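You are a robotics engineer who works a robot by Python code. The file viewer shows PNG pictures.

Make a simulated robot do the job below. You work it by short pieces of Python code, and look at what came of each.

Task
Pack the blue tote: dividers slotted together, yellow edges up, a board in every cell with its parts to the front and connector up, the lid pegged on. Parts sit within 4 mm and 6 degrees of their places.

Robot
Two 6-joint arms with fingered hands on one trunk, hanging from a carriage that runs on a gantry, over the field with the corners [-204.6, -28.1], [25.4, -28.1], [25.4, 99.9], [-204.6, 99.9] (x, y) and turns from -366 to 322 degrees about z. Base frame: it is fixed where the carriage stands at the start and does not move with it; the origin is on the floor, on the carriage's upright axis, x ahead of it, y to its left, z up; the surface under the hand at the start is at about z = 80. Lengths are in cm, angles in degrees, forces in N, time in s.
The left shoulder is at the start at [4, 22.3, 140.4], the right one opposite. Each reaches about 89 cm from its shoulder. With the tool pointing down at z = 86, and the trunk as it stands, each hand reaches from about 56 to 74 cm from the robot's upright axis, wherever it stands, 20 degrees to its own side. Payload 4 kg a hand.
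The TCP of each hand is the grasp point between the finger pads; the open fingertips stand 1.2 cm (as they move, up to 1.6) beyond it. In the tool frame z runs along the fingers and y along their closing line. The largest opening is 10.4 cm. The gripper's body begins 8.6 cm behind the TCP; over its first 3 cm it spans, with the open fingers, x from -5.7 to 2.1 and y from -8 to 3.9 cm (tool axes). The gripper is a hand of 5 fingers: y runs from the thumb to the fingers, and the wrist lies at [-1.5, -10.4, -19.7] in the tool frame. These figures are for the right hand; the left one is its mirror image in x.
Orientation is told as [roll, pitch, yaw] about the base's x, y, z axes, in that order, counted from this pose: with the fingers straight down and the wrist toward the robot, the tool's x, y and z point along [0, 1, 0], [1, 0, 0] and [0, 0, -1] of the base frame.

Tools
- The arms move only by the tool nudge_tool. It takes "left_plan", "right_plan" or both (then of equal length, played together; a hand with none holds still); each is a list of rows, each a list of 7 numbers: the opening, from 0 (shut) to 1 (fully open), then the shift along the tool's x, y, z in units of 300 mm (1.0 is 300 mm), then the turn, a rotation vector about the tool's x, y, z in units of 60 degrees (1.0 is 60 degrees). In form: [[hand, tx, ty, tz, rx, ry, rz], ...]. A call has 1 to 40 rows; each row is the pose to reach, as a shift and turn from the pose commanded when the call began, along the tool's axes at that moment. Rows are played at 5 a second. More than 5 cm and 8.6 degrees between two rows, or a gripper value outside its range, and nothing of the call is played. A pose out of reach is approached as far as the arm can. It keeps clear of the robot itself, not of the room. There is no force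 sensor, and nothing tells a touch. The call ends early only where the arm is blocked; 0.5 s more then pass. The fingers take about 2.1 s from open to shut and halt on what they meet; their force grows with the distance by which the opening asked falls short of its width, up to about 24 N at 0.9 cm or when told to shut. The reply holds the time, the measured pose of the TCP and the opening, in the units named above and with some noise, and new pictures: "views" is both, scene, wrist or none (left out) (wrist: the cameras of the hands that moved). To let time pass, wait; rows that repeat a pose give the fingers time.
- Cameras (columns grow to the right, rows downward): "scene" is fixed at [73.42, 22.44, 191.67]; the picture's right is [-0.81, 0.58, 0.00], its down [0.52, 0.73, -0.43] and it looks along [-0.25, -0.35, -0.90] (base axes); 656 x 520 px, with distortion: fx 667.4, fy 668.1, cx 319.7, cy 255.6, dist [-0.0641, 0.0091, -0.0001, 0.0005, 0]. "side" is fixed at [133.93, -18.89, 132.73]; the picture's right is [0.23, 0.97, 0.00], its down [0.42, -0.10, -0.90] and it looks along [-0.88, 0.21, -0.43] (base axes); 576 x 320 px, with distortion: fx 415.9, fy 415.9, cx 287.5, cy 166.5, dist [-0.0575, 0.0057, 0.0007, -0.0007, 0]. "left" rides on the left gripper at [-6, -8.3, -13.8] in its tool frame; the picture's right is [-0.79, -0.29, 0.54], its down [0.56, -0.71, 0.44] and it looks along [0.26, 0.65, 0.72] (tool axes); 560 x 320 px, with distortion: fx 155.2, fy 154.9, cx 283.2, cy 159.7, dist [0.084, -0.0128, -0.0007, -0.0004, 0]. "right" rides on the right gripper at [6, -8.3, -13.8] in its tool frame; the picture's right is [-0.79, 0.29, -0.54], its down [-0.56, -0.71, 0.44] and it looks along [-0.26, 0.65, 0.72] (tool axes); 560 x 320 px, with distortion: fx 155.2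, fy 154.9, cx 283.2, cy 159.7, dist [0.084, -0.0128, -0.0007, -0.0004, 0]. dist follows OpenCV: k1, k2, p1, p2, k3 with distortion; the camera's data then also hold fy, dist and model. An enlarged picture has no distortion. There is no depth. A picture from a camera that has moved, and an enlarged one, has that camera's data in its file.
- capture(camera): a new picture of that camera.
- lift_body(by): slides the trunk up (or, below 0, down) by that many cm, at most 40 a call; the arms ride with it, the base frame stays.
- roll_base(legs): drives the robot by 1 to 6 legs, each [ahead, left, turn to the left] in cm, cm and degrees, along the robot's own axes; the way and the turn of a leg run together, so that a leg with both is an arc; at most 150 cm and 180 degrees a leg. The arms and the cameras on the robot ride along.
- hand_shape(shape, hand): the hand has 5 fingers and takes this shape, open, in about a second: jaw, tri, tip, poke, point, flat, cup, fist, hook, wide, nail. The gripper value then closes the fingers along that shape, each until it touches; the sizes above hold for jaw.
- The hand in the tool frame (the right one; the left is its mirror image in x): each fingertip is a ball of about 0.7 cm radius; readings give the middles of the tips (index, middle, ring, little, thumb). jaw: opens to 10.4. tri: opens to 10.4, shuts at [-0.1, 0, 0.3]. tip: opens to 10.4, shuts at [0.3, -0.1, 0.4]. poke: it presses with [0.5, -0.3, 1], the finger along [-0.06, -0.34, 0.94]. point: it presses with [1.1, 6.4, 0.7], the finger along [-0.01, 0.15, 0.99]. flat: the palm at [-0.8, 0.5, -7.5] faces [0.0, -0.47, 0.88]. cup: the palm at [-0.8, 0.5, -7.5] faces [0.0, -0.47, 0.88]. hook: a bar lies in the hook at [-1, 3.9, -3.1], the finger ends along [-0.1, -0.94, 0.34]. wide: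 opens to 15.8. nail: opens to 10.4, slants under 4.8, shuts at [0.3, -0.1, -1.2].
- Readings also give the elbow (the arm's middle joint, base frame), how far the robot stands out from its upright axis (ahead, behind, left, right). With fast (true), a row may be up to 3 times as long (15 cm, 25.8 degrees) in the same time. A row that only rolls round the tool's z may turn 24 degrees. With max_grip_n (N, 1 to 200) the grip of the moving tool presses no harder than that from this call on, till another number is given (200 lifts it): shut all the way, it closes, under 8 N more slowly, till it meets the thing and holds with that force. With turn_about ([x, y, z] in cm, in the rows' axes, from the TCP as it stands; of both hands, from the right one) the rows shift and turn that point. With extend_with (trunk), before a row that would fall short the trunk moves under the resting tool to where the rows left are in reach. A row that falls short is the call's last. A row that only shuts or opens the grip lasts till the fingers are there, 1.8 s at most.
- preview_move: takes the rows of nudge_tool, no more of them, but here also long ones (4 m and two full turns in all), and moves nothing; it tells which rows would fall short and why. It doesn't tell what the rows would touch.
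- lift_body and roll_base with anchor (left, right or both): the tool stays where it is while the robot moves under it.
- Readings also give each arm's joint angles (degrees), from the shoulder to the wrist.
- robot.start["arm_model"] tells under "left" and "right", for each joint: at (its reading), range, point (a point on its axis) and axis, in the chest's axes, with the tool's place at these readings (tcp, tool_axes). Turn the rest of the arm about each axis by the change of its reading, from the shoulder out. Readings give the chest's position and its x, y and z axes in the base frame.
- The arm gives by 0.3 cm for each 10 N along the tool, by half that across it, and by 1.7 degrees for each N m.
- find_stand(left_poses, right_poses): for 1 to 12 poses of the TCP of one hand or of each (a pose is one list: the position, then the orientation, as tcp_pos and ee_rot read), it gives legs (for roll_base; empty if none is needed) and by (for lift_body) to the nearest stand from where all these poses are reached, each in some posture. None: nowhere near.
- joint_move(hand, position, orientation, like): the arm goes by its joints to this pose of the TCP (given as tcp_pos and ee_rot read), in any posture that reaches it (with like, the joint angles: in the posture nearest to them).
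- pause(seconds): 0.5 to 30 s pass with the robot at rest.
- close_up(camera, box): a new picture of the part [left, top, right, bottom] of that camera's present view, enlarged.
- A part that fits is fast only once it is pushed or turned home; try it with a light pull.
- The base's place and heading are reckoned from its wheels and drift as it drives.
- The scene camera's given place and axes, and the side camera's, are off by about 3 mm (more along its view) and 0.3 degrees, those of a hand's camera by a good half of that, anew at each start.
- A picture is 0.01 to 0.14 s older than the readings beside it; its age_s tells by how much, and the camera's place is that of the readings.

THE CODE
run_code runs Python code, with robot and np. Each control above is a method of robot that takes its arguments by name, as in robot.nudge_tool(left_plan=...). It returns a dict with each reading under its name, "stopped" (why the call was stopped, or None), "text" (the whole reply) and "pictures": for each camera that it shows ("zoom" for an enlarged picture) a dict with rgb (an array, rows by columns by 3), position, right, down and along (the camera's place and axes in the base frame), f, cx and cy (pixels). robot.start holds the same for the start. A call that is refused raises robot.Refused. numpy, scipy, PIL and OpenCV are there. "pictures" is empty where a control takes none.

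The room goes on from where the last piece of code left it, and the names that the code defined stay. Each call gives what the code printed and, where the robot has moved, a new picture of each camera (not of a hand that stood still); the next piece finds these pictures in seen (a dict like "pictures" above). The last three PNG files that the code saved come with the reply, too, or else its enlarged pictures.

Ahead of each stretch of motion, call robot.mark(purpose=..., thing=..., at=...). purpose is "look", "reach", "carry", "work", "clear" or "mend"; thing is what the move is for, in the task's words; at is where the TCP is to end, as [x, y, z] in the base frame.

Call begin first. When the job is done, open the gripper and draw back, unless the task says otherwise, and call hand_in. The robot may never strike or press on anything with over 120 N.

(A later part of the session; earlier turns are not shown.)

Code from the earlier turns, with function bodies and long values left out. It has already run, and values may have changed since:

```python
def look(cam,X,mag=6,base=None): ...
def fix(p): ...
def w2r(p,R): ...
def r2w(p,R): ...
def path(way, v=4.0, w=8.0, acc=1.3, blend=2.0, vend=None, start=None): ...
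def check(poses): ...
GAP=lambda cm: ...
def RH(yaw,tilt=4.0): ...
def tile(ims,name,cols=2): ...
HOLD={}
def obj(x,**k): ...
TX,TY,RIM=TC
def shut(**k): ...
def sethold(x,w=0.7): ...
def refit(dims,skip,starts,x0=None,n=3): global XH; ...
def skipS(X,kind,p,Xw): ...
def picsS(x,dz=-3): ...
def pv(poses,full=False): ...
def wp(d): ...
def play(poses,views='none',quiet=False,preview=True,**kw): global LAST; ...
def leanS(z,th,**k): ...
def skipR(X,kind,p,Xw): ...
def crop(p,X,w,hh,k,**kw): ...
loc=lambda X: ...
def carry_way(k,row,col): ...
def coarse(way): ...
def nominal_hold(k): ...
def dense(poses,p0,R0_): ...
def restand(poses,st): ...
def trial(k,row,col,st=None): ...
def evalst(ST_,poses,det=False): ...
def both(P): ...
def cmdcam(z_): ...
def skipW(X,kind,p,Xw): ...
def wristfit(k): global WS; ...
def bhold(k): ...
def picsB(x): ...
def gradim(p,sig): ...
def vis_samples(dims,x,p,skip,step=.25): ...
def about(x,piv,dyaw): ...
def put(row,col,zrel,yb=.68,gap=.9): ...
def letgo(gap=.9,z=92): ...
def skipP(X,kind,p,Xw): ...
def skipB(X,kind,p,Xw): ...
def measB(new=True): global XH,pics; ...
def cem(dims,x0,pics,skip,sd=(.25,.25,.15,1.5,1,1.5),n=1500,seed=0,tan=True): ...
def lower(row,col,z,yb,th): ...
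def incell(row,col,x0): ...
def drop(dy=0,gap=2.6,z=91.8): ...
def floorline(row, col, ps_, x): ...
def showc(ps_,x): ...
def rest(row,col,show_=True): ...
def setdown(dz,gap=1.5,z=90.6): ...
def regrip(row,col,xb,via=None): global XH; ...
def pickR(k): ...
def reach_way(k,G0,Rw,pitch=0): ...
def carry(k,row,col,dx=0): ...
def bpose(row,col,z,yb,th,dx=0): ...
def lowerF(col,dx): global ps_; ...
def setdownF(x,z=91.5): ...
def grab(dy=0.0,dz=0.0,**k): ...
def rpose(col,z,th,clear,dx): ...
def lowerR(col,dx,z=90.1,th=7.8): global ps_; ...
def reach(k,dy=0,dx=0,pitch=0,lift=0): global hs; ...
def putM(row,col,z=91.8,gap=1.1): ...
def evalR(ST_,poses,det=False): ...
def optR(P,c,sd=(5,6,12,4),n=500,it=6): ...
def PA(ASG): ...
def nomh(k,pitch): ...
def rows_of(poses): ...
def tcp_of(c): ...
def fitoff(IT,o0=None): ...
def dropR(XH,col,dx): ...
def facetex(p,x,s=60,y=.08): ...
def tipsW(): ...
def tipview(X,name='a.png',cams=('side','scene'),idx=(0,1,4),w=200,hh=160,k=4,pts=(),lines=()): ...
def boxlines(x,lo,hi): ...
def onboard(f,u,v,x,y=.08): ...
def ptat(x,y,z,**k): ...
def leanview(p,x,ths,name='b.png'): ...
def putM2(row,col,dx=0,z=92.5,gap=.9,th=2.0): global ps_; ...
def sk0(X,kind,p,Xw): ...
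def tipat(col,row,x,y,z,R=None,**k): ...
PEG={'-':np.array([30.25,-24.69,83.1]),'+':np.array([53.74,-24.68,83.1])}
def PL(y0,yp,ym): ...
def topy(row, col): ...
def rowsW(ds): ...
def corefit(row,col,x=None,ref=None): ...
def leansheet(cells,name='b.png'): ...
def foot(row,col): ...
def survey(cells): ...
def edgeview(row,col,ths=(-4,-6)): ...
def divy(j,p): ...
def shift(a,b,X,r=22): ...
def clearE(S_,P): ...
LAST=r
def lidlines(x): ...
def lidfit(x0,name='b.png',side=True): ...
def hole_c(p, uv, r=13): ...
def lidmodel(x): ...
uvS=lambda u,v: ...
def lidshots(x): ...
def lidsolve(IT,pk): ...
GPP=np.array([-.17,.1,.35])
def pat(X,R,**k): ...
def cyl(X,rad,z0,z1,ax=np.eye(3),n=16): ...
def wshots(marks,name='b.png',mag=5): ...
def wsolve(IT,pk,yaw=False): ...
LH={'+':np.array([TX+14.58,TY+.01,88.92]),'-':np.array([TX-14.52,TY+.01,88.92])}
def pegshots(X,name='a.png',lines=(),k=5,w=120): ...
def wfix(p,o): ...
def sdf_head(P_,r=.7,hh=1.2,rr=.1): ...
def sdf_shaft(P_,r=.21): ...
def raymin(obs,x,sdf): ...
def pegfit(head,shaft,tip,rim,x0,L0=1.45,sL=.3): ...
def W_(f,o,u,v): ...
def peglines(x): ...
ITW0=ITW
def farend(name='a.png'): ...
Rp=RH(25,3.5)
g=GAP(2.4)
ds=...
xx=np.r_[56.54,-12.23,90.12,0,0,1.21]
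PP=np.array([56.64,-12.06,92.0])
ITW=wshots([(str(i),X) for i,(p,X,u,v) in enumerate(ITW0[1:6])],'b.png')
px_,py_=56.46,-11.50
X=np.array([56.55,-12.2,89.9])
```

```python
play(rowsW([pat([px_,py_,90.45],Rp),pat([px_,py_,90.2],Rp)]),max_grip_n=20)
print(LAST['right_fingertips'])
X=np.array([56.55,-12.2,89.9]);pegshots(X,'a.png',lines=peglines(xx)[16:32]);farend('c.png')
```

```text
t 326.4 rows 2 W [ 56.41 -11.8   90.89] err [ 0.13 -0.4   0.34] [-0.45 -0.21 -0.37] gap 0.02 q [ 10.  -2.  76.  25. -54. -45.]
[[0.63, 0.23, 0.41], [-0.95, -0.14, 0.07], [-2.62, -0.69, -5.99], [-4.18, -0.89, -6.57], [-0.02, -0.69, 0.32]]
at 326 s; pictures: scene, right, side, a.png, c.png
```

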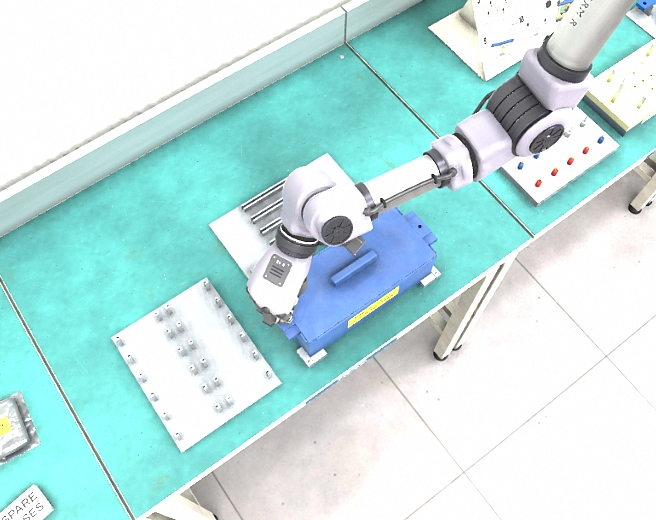

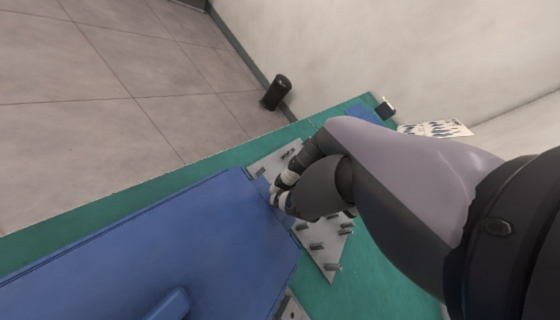

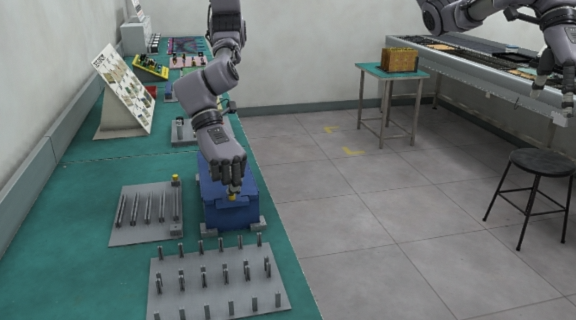

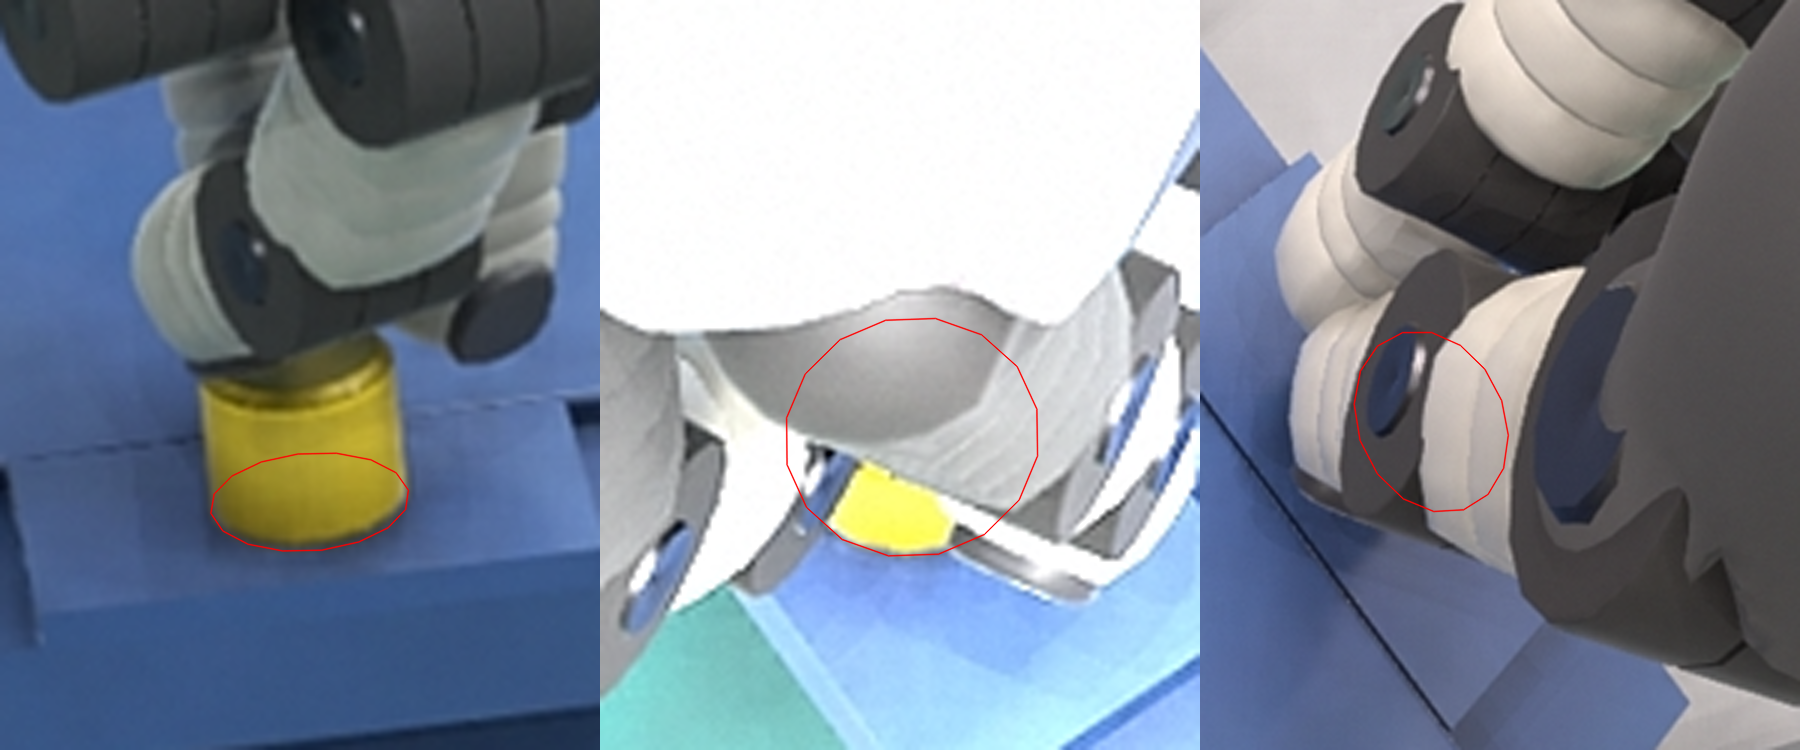

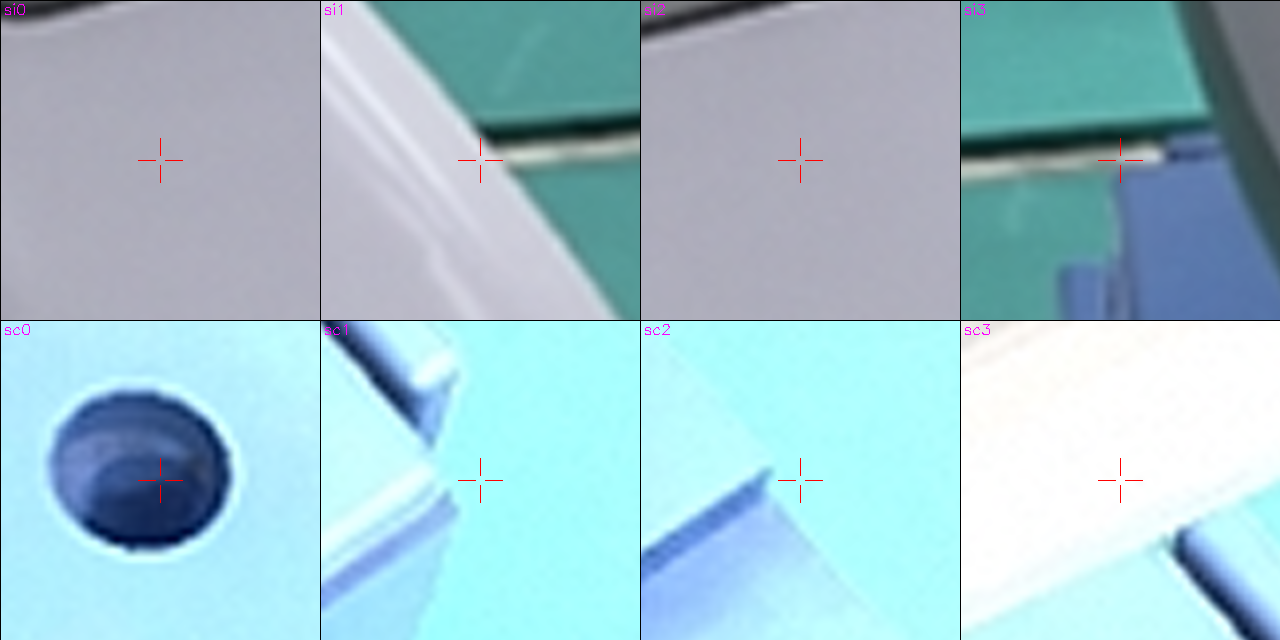

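```python
X=np.array([56.55,-12.2,89.5]);pA_=fix(look('side',X,6))
play(rowsW([pat([px_-.03,py_+.03,89.95],Rp)]),max_grip_n=20)
print(LAST['right_fingertips'])
pB_=fix(look('side',X,6));L=peglines(xx)[16:32]
tile([crop(pA_,X,90,90,9,lines=L)[0],crop(pB_,X,90,90,9,lines=L)[0]],'a.png',2);farend('c.png')
```

```text
t 327.1 rows 1 W [ 56.45 -11.56  90.85] err [ 0.2  -0.19  0.55] [-0.41 -0.3  -0.37] gap 0.02 q [ 10.  -2.  75.  25. -54. -45.]
[[0.55, 0.16, 0.35], [-0.98, -0.22, -0.01], [-2.65, -0.64, -6.03], [-4.23, -0.85, -6.7], [-0.02, -0.69, 0.32]]
at 327 s; pictures: scene, side, a.png, c.png
```

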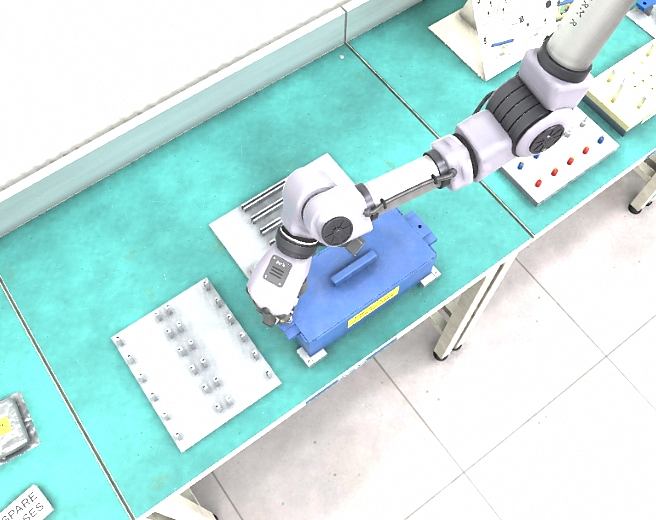

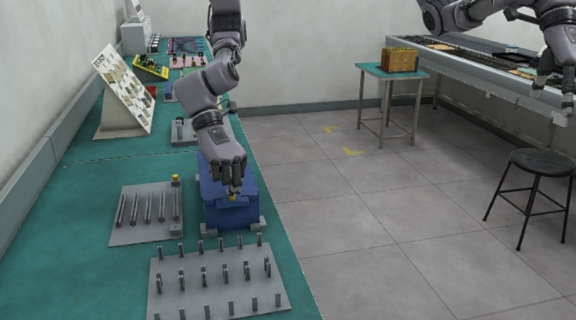

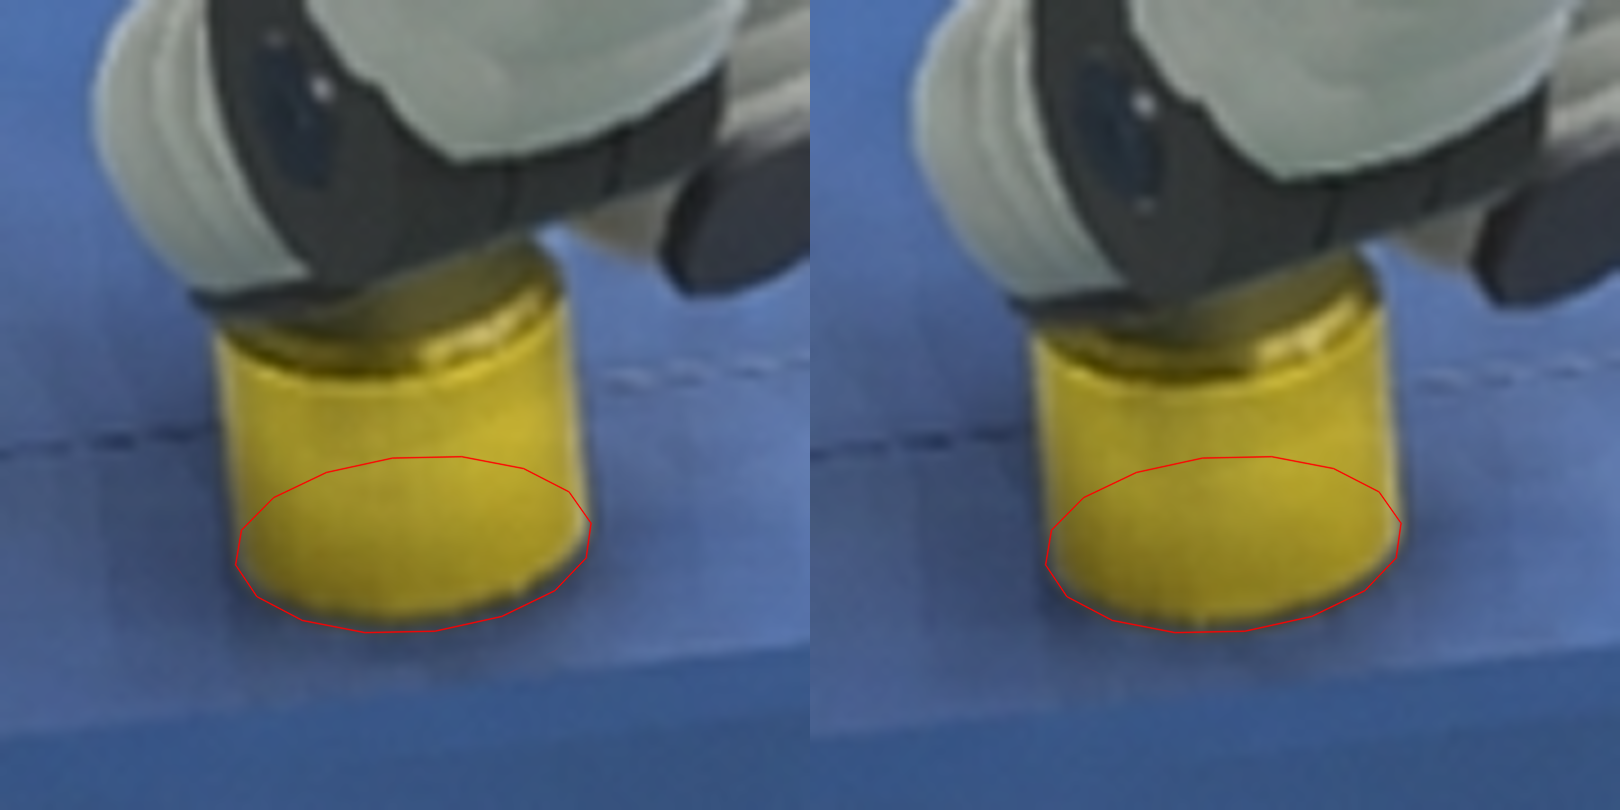

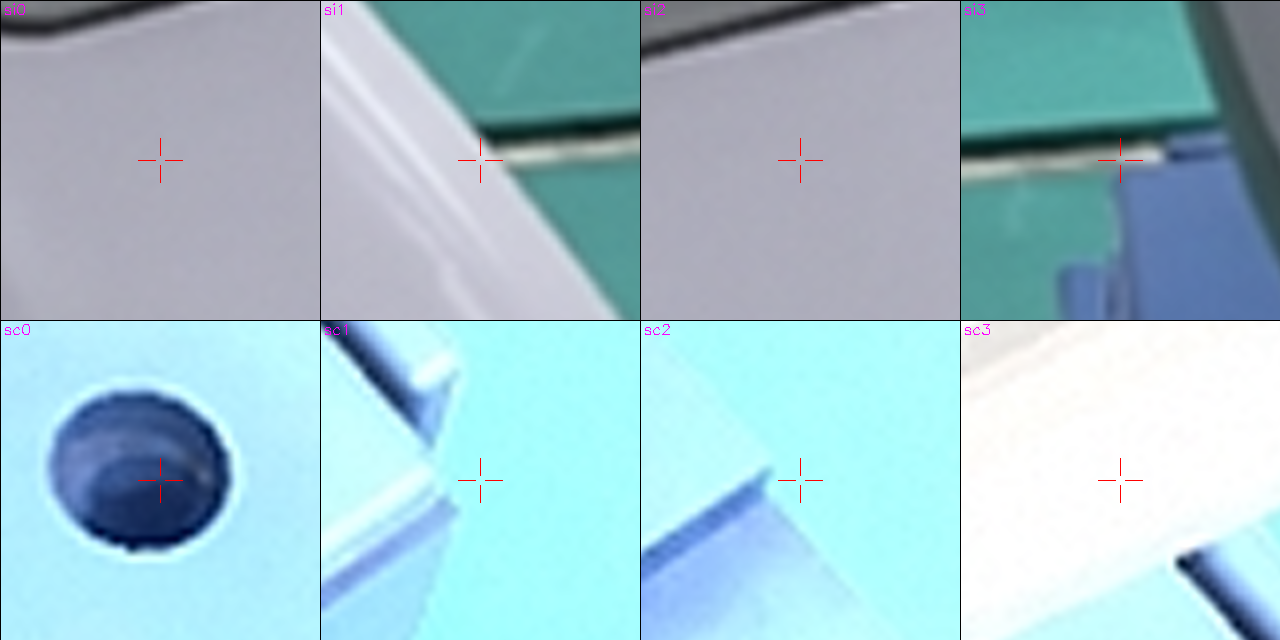

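```python
R2=RH(15,3.5);P2=np.array(PEG['-'][:2]);print(PEG)
g=GAP(3.0)
hov=np.r_[P2+[.07,.15],84.9]
robot.mark(purpose='reach',thing='peg',at=[float(v) for v in w2r(pat(np.r_[hov[:2],82.88],R2)['p'],R2)[0]])
way=[pat([px_,py_,93.4],Rp,g=0,v=1.5),pat([48,-16.5,94.0],RH(22,3.5),g=g),pat([32.0,-24.4,92.5],R2,g=g),pat(np.r_[hov[:2],88.5],R2,g=g),pat(hov,R2,g=g,v=2)]
ps=path(way,v=4,w=6,blend=1.5);print(len(ps),check(ps))
for p,R,g_ in ps:
    pw,Rw=r2w(p,R);print((pw+Rw@GPP).round(1),round(g_*10.4,1),end='; ')
play(ps,max_grip_n=12)
X=np.r_[P2,83.3];xq=np.r_[P2,83.17,0,0,1.21]
pegshots(X,'a.png',lines=peglines(xq)[:32],w=140)
```

```text
{'-': array([ 30.25, -24.72,  83.17]), '+': array([ 53.74, -24.72,  83.17])}
14 (20.8, 1, [9.0, -2.0, 80.0, 24.0, -57.0, -43.0])
[ 56.4 -11.5  91.1] 0.0; [ 56.4 -11.5  92.5] 0.0; [ 55.3 -12.2  93.5] 0.4; [ 52.9 -13.6  93.7] 1.3; [ 49.9 -15.4  93.9] 2.3; [ 46.6 -17.2  93.9] 3.0; [ 43.2 -18.9  93.6] 3.0; [ 39.8 -20.6  93.2] 3.0; [ 36.3 -22.3  92.9] 3.0; [ 32.8 -24.   92.5] 3.0; [ 30.9 -24.5  90. ] 3.0; [ 30.4 -24.6  87.9] 3.0; [ 30.3 -24.6  86. ] 3.0; [ 30.3 -24.6  84.9] 3.0; t 330.4 rows 14 W [ 29.83 -24.45  85.21] err [-0.33 -0.02 -0.04] [-0.1  -0.03 -0.34] gap 2.87 q [-27.  24.  94.  52. -32. -44.]
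at 330 s; pictures: scene, right, side
```

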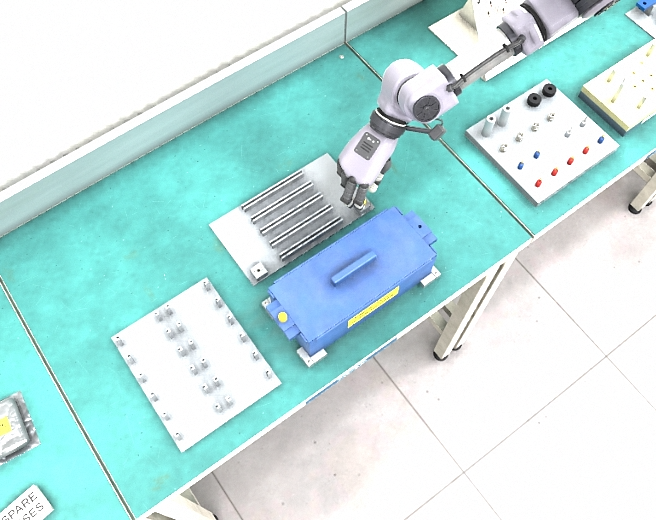

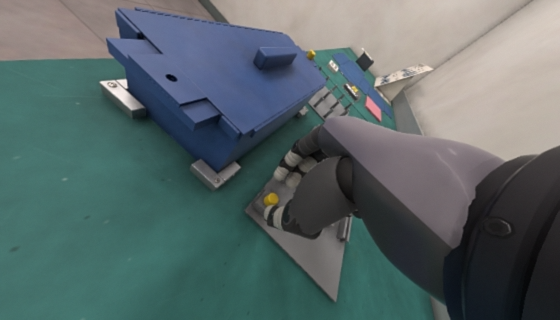

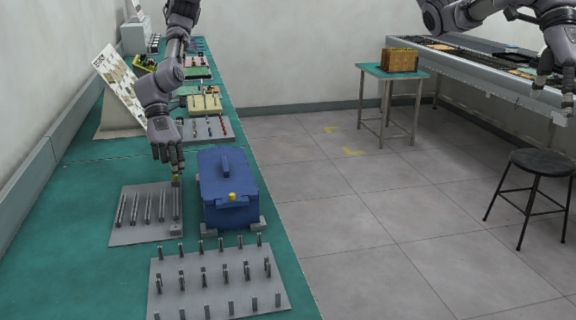

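```python
pegshots(X,'a.png',lines=peglines(xq)[:32])
LCc=np.r_[TX+.04,TY+.015,88.92]
MK=[('hole',LH['-']),('tab--',LCc+[-15.63,-2.03,0]),('tab-+',LCc+[-15.63,2.03,0]),('c--',LCc+[-13.45,-5.93,0]),('c-+',LCc+[-13.45,5.93,0]),('peg',np.r_[P2,83.17])]
ITW=wshots(MK,'b.png')
X1=np.array([56.55,-12.2,89.5]);L=peglines(xx)[:32]
tile([crop(fix(look('side',X1,6)),X1,90,90,9,lines=L)[0],crop(fix(look('scene',X1,6)),X1,90,90,9,lines=L)[0]],'c.png',2)
```

```text
at 330 s; pictures: a.png, b.png, c.png
```

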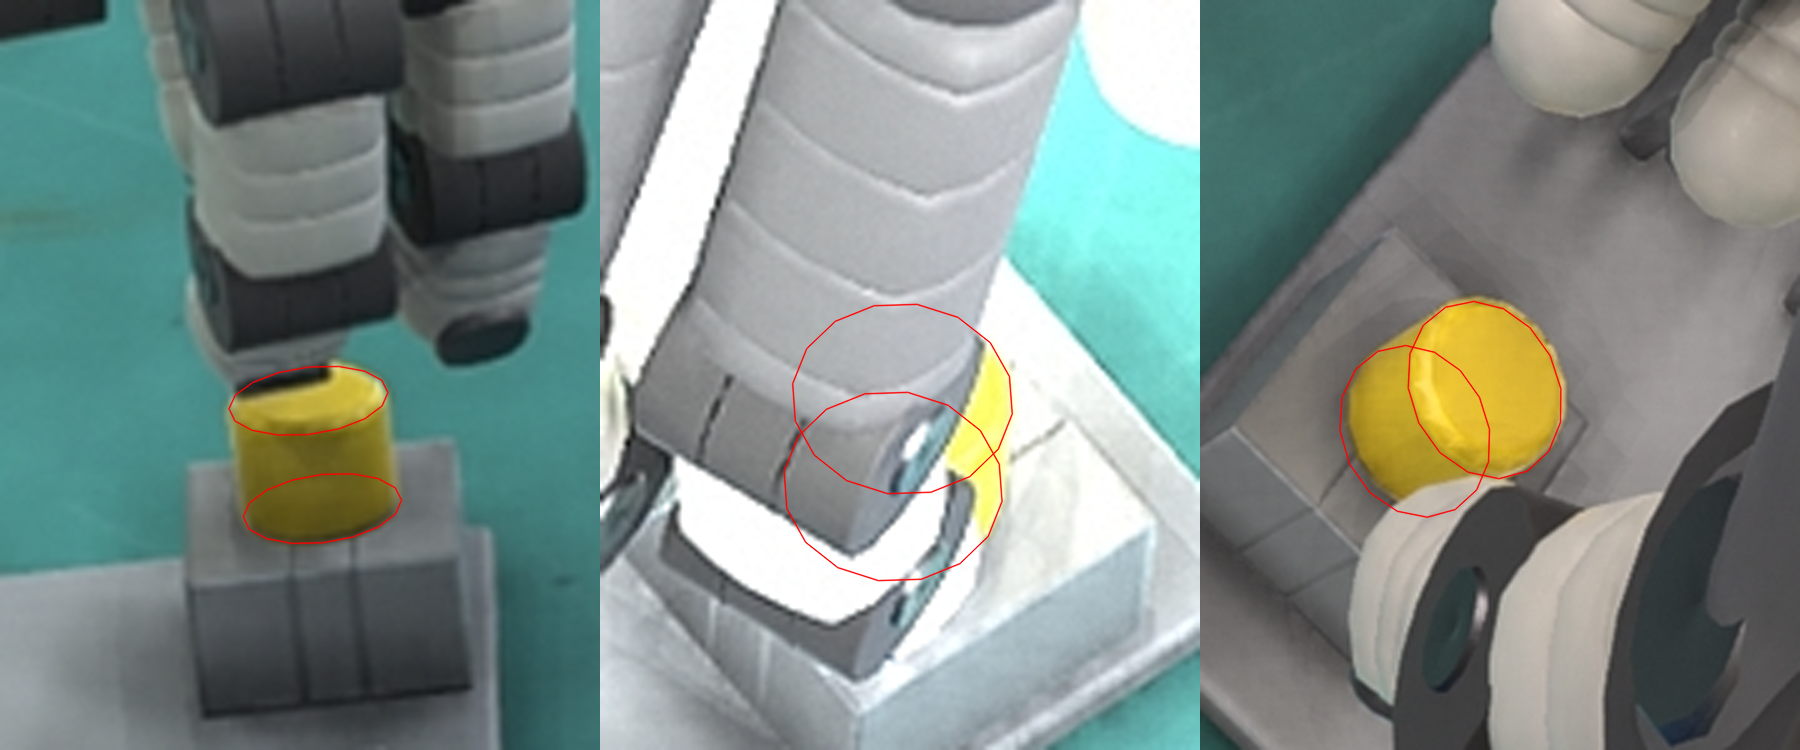

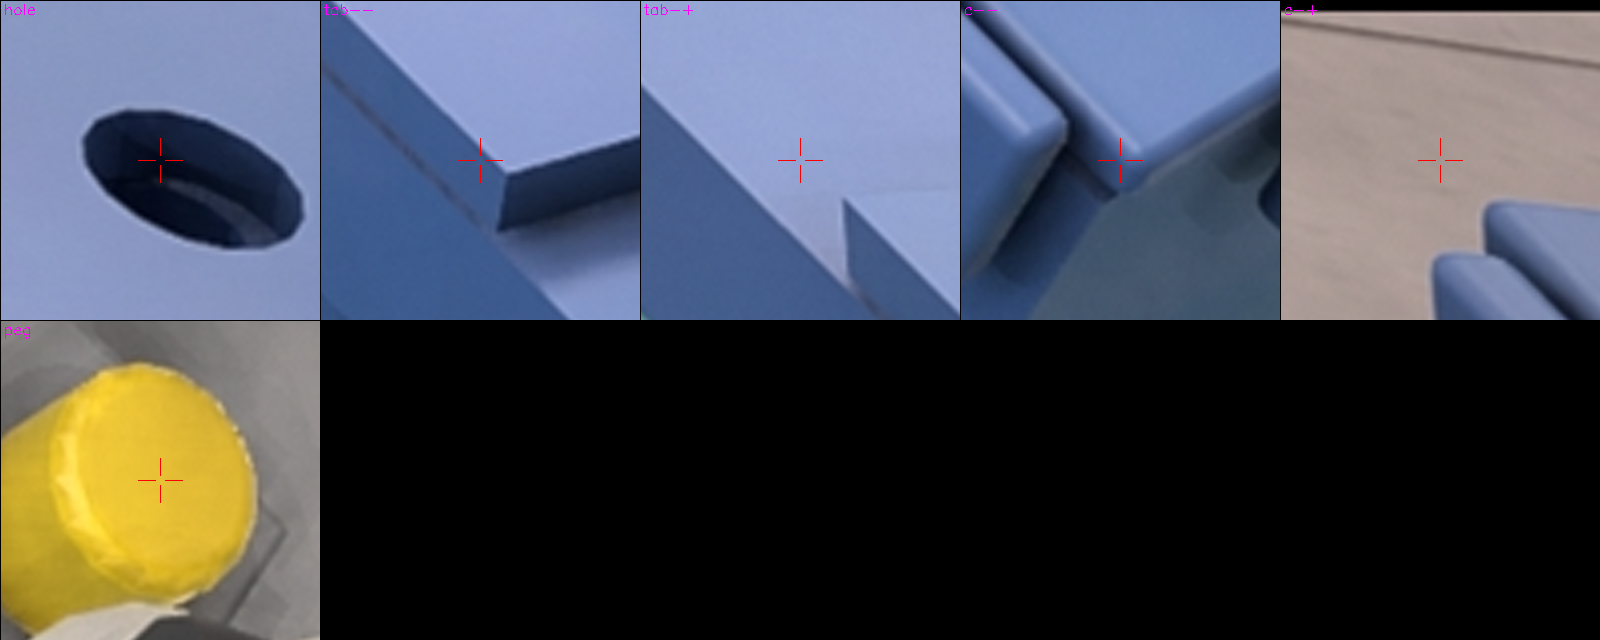

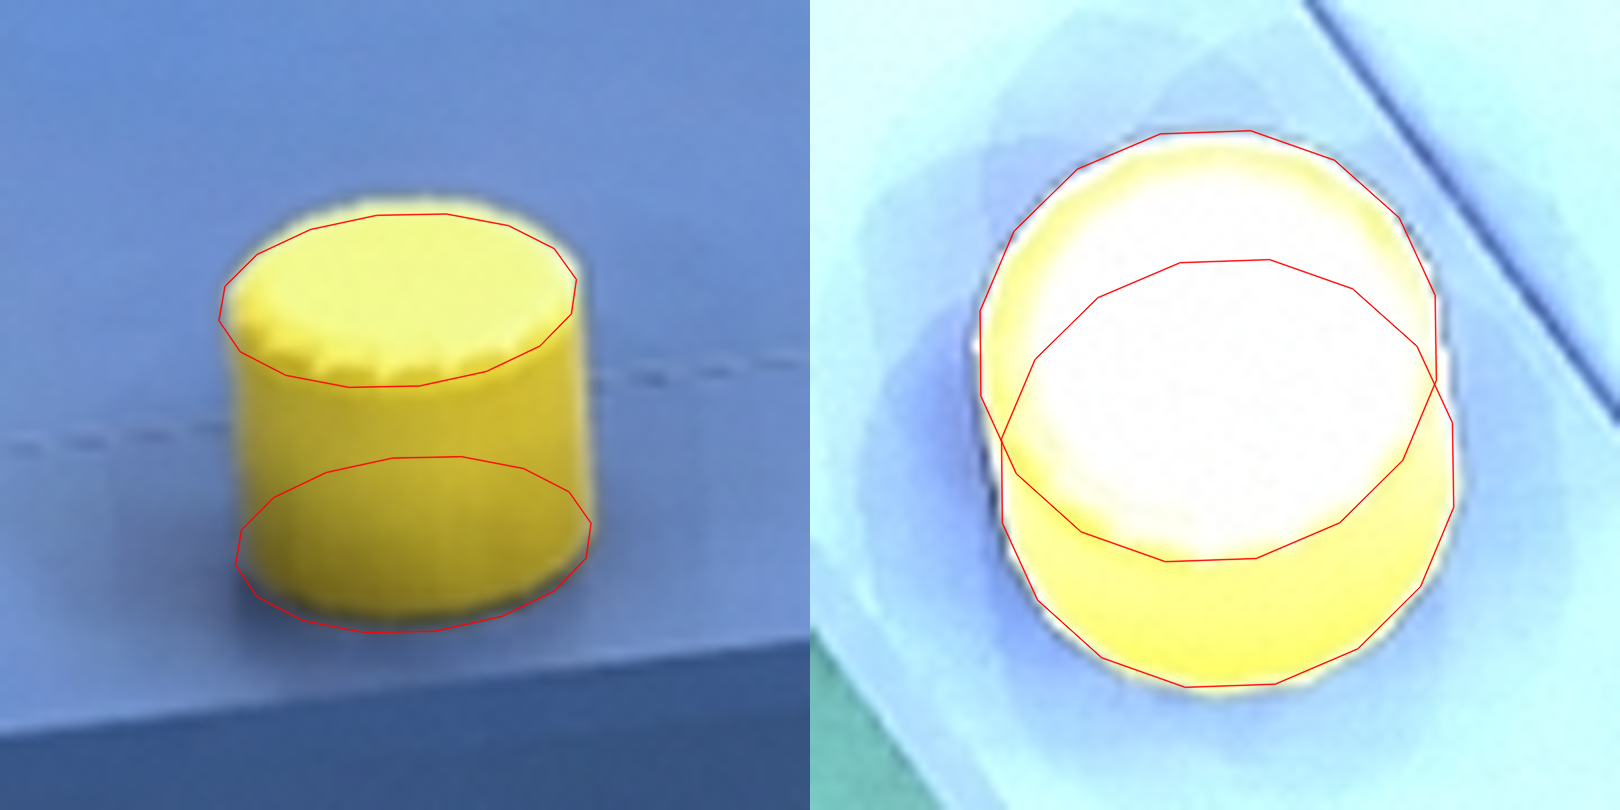

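```python
o6=wsolve(ITW,[(193,179),(185,174),(203,198),None,None,(162,156)])
print(tipsW()+o6[:3]);print(LAST['right_fingertips'])
tp=tipsW()+o6[:3]
_=tipview(np.r_[P2+[1.5,0],84.3],'a.png',cams=('side','scene'),w=200,hh=160,k=4,pts=[tp[0],tp[1],tp[4]])
```

```text
hand actual - commanded [-0.1   0.01  0.09  0.15 -0.01  0.1 ] res [-1.11  1.04  0.44  0.33  0.54 -1.11  0.08 -0.26]
[[ 32.11 -23.11  85.08]
 [ 32.51 -24.92  85.13]
 [ 29.69 -27.2   90.79]
 [ 29.77 -28.85  91.47]
 [ 27.81 -24.98  84.87]]
[[0.74, 2.3, 0.4], [-1.11, 2.22, 0.34], [-2.59, -0.74, -5.51], [-4.2, -1.05, -6.21], [0.04, -2.34, 0.32]]
side px/cm 86.33762991080873
scene px/cm 127.44190892811466
at 330 s; pictures: a.png
```

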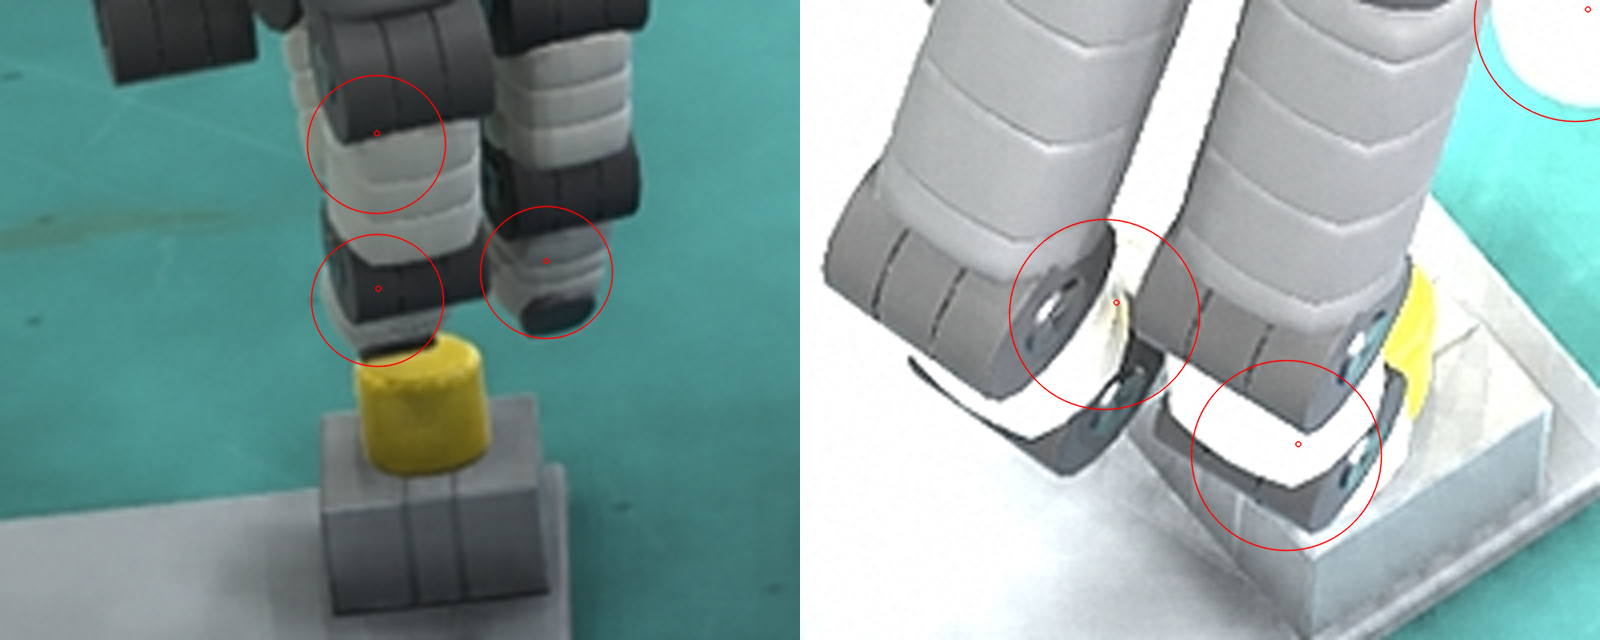

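```python
G2=np.array([30.28,-24.70,82.84])
ds=[pat([30.29,-24.66,84.0],R2,g=GAP(2.7)),pat(G2+[0,0,.25],R2,g=GAP(2.4)),pat(G2,R2,g=GAP(2.2)),pat(G2,R2,g=0)]
play(rowsW(ds),max_grip_n=12);print(LAST['right_fingertips'])
pegshots(np.r_[P2,82.9],'a.png',lines=peglines(xq)[:32]);ITW=wshots(MK,'b.png')
```

```text
t 332.7 rows 4 W [ 29.96 -24.6   83.04] err [-0.16 -0.04 -0.15] [-0.1  -0.03 -0.34] gap 0.72 q [-24.  22.  88.  56. -31. -50.]
[[0.55, 1.05, 0.41], [-0.96, 1.06, 0.43], [-2.59, -0.78, -6.01], [-4.17, -1.02, -6.46], [0.13, -0.93, 0.18]]
at 333 s; pictures: scene, right, side, a.png, b.png
```

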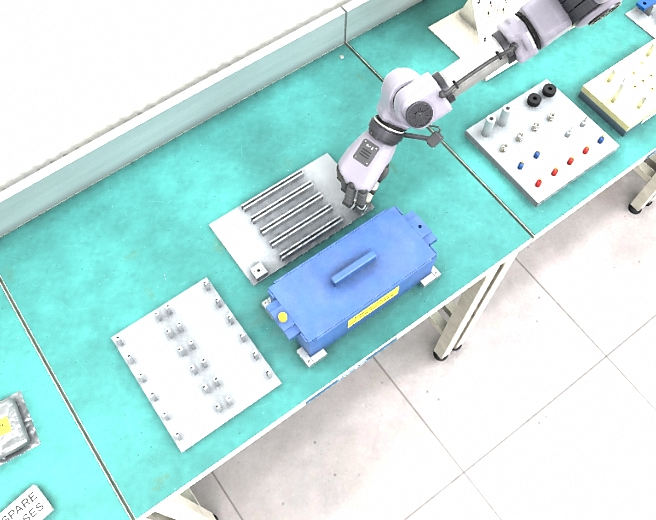

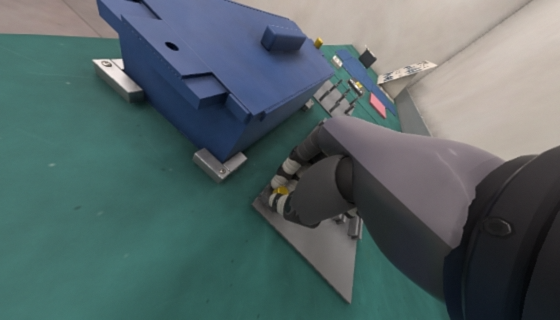

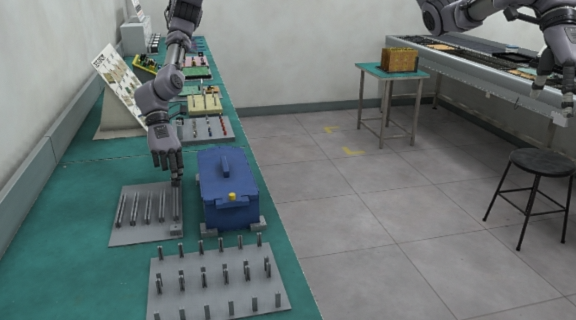

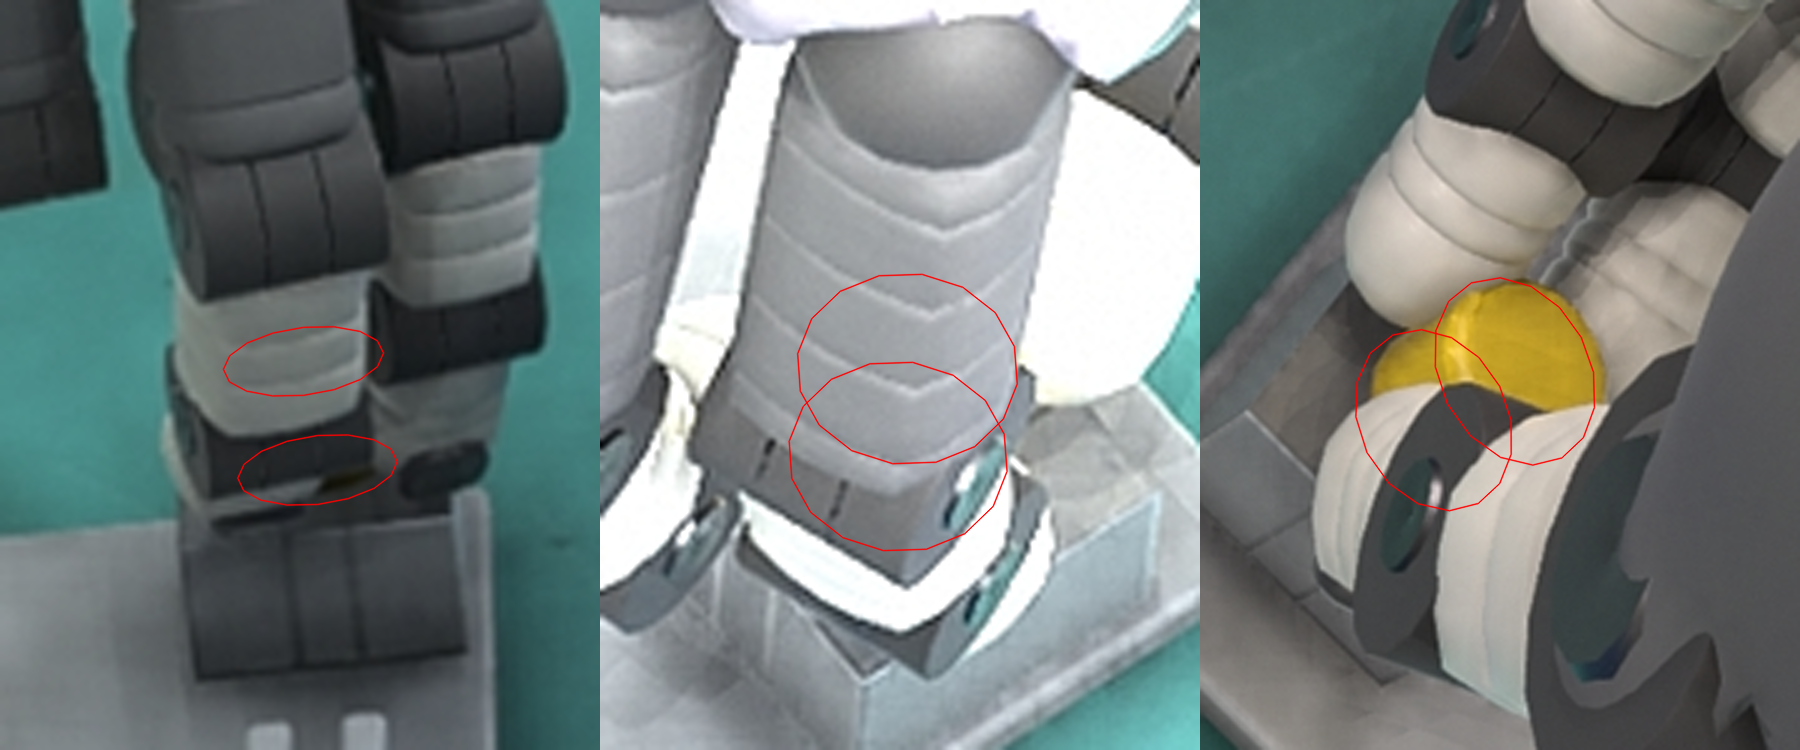

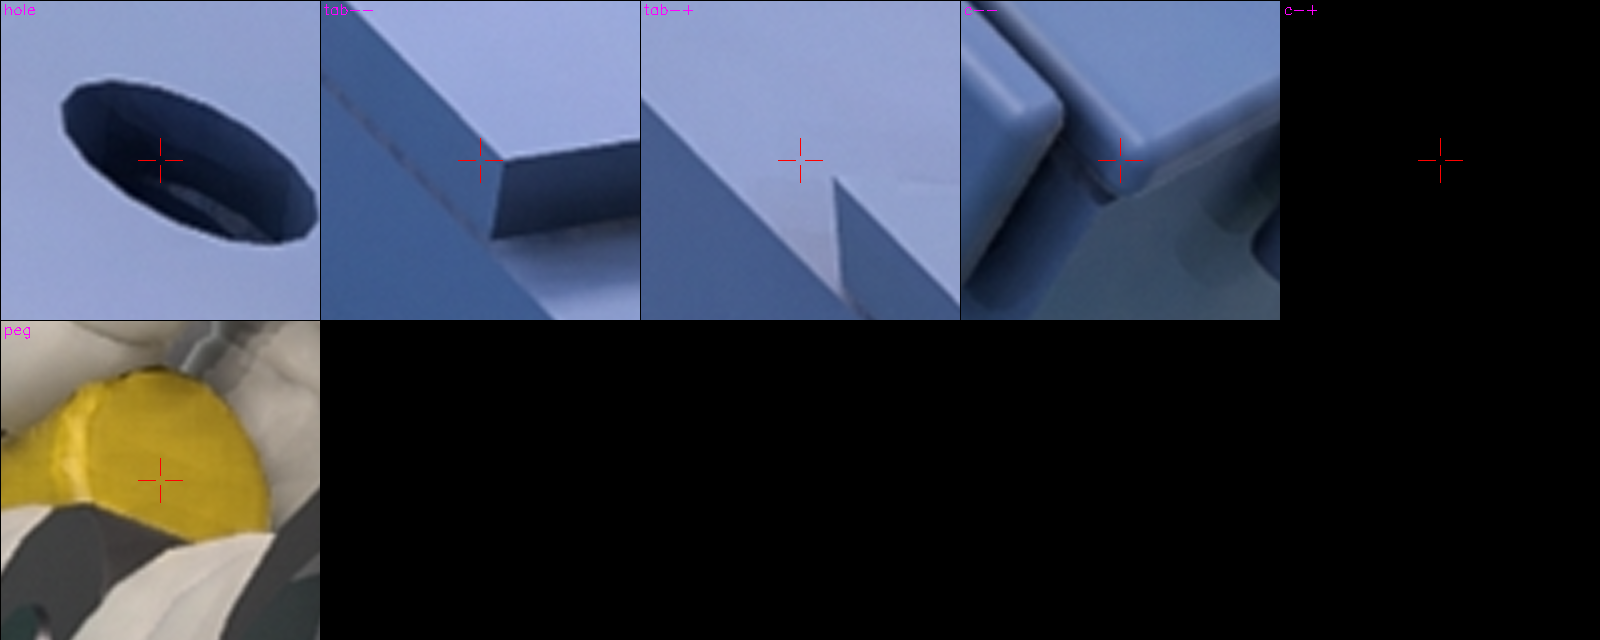

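```python
o7=wsolve(ITW,[(190,162),(182,161),(193,176),None,None,(170,165)])
sethold(np.r_[P2,83.17,0,0,0],w=0);print(HOLD['t'])
H2=np.array([27.47,-12.17,92.4])
robot.mark(purpose='carry',thing='peg',at=[float(v) for v in w2r(obj([27.47,-12.17,90.5])['p'],R2)[0]])
way=[obj([*P2,85.6],v=.8),obj([*P2,87.0],v=2),obj([30.0,-23.6,93.0]),obj([27.7,-13.4,93.3]),obj(H2,v=1.5)]
ps=path(way,v=3,w=6,blend=1.0);print(len(ps),check(ps))
for p,R,g_ in ps:
    pw,Rw=r2w(p,R);print((pw+Rw@HOLD['t']).round(1),end='; ')
play(ps,max_grip_n=12);print(LAST['right_fingertips'])
xh=np.r_[H2,0,0,1.21]
fp=pegshots(np.array([27.45,-12.2,90.6]),'a.png',lines=peglines(xh)+cyl(LH['-'],.34,0,0))
MK2=[('hole',LH['-']),('tab-+',LCc+[-15.63,2.03,0]),('tab--',LCc+[-15.63,-2.03,0]),('in+',LCc+[-13.45,2.03,0]),('c-+',LCc+[-13.45,5.93,0]),('c--',LCc+[-13.45,-5.93,0]),('hole2',np.r_[P2,81.95])]
ITW=wshots(MK2,'b.png')
```

```text
hand actual - commanded [-0.01  0.06 -0.03  0.15 -0.04  0.2 ] res [-1.09  1.2   0.33  0.32  0.55 -1.17  0.22 -0.41]
[-0.18  0.09  0.02]
12 (25.5, 10, [-40.0, 8.0, 118.0, 27.0, -42.0, -33.0])
[ 30.3 -24.7  83.9]; [ 30.3 -24.7  84.6]; [ 30.3 -24.7  85.3]; [ 30.2 -24.7  86.4]; [ 30.2 -24.4  88.5]; [ 30.1 -23.9  91.2]; [ 29.7 -22.4  93. ]; [ 29.1 -19.7  93.1]; [ 28.5 -17.   93.2]; [ 28.  -14.5  93.3]; [ 27.6 -13.   93. ]; [ 27.5 -12.2  92.4]; t 335.6 rows 12 W [ 27.25 -11.92  92.3 ] err [-0.09  0.1  -0.12] [-0.1  -0.03 -0.44] gap 0.81 q [-40.   5. 118.  26. -42. -34.]
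[[0.54, 1.03, 0.32], [-0.94, 1.09, 0.3], [-2.67, -0.47, -6.66], [-4.23, -0.74, -7.05], [-0.02, -0.89, 0.11]]
at 336 s; pictures: scene, right, side, a.png, b.png
```

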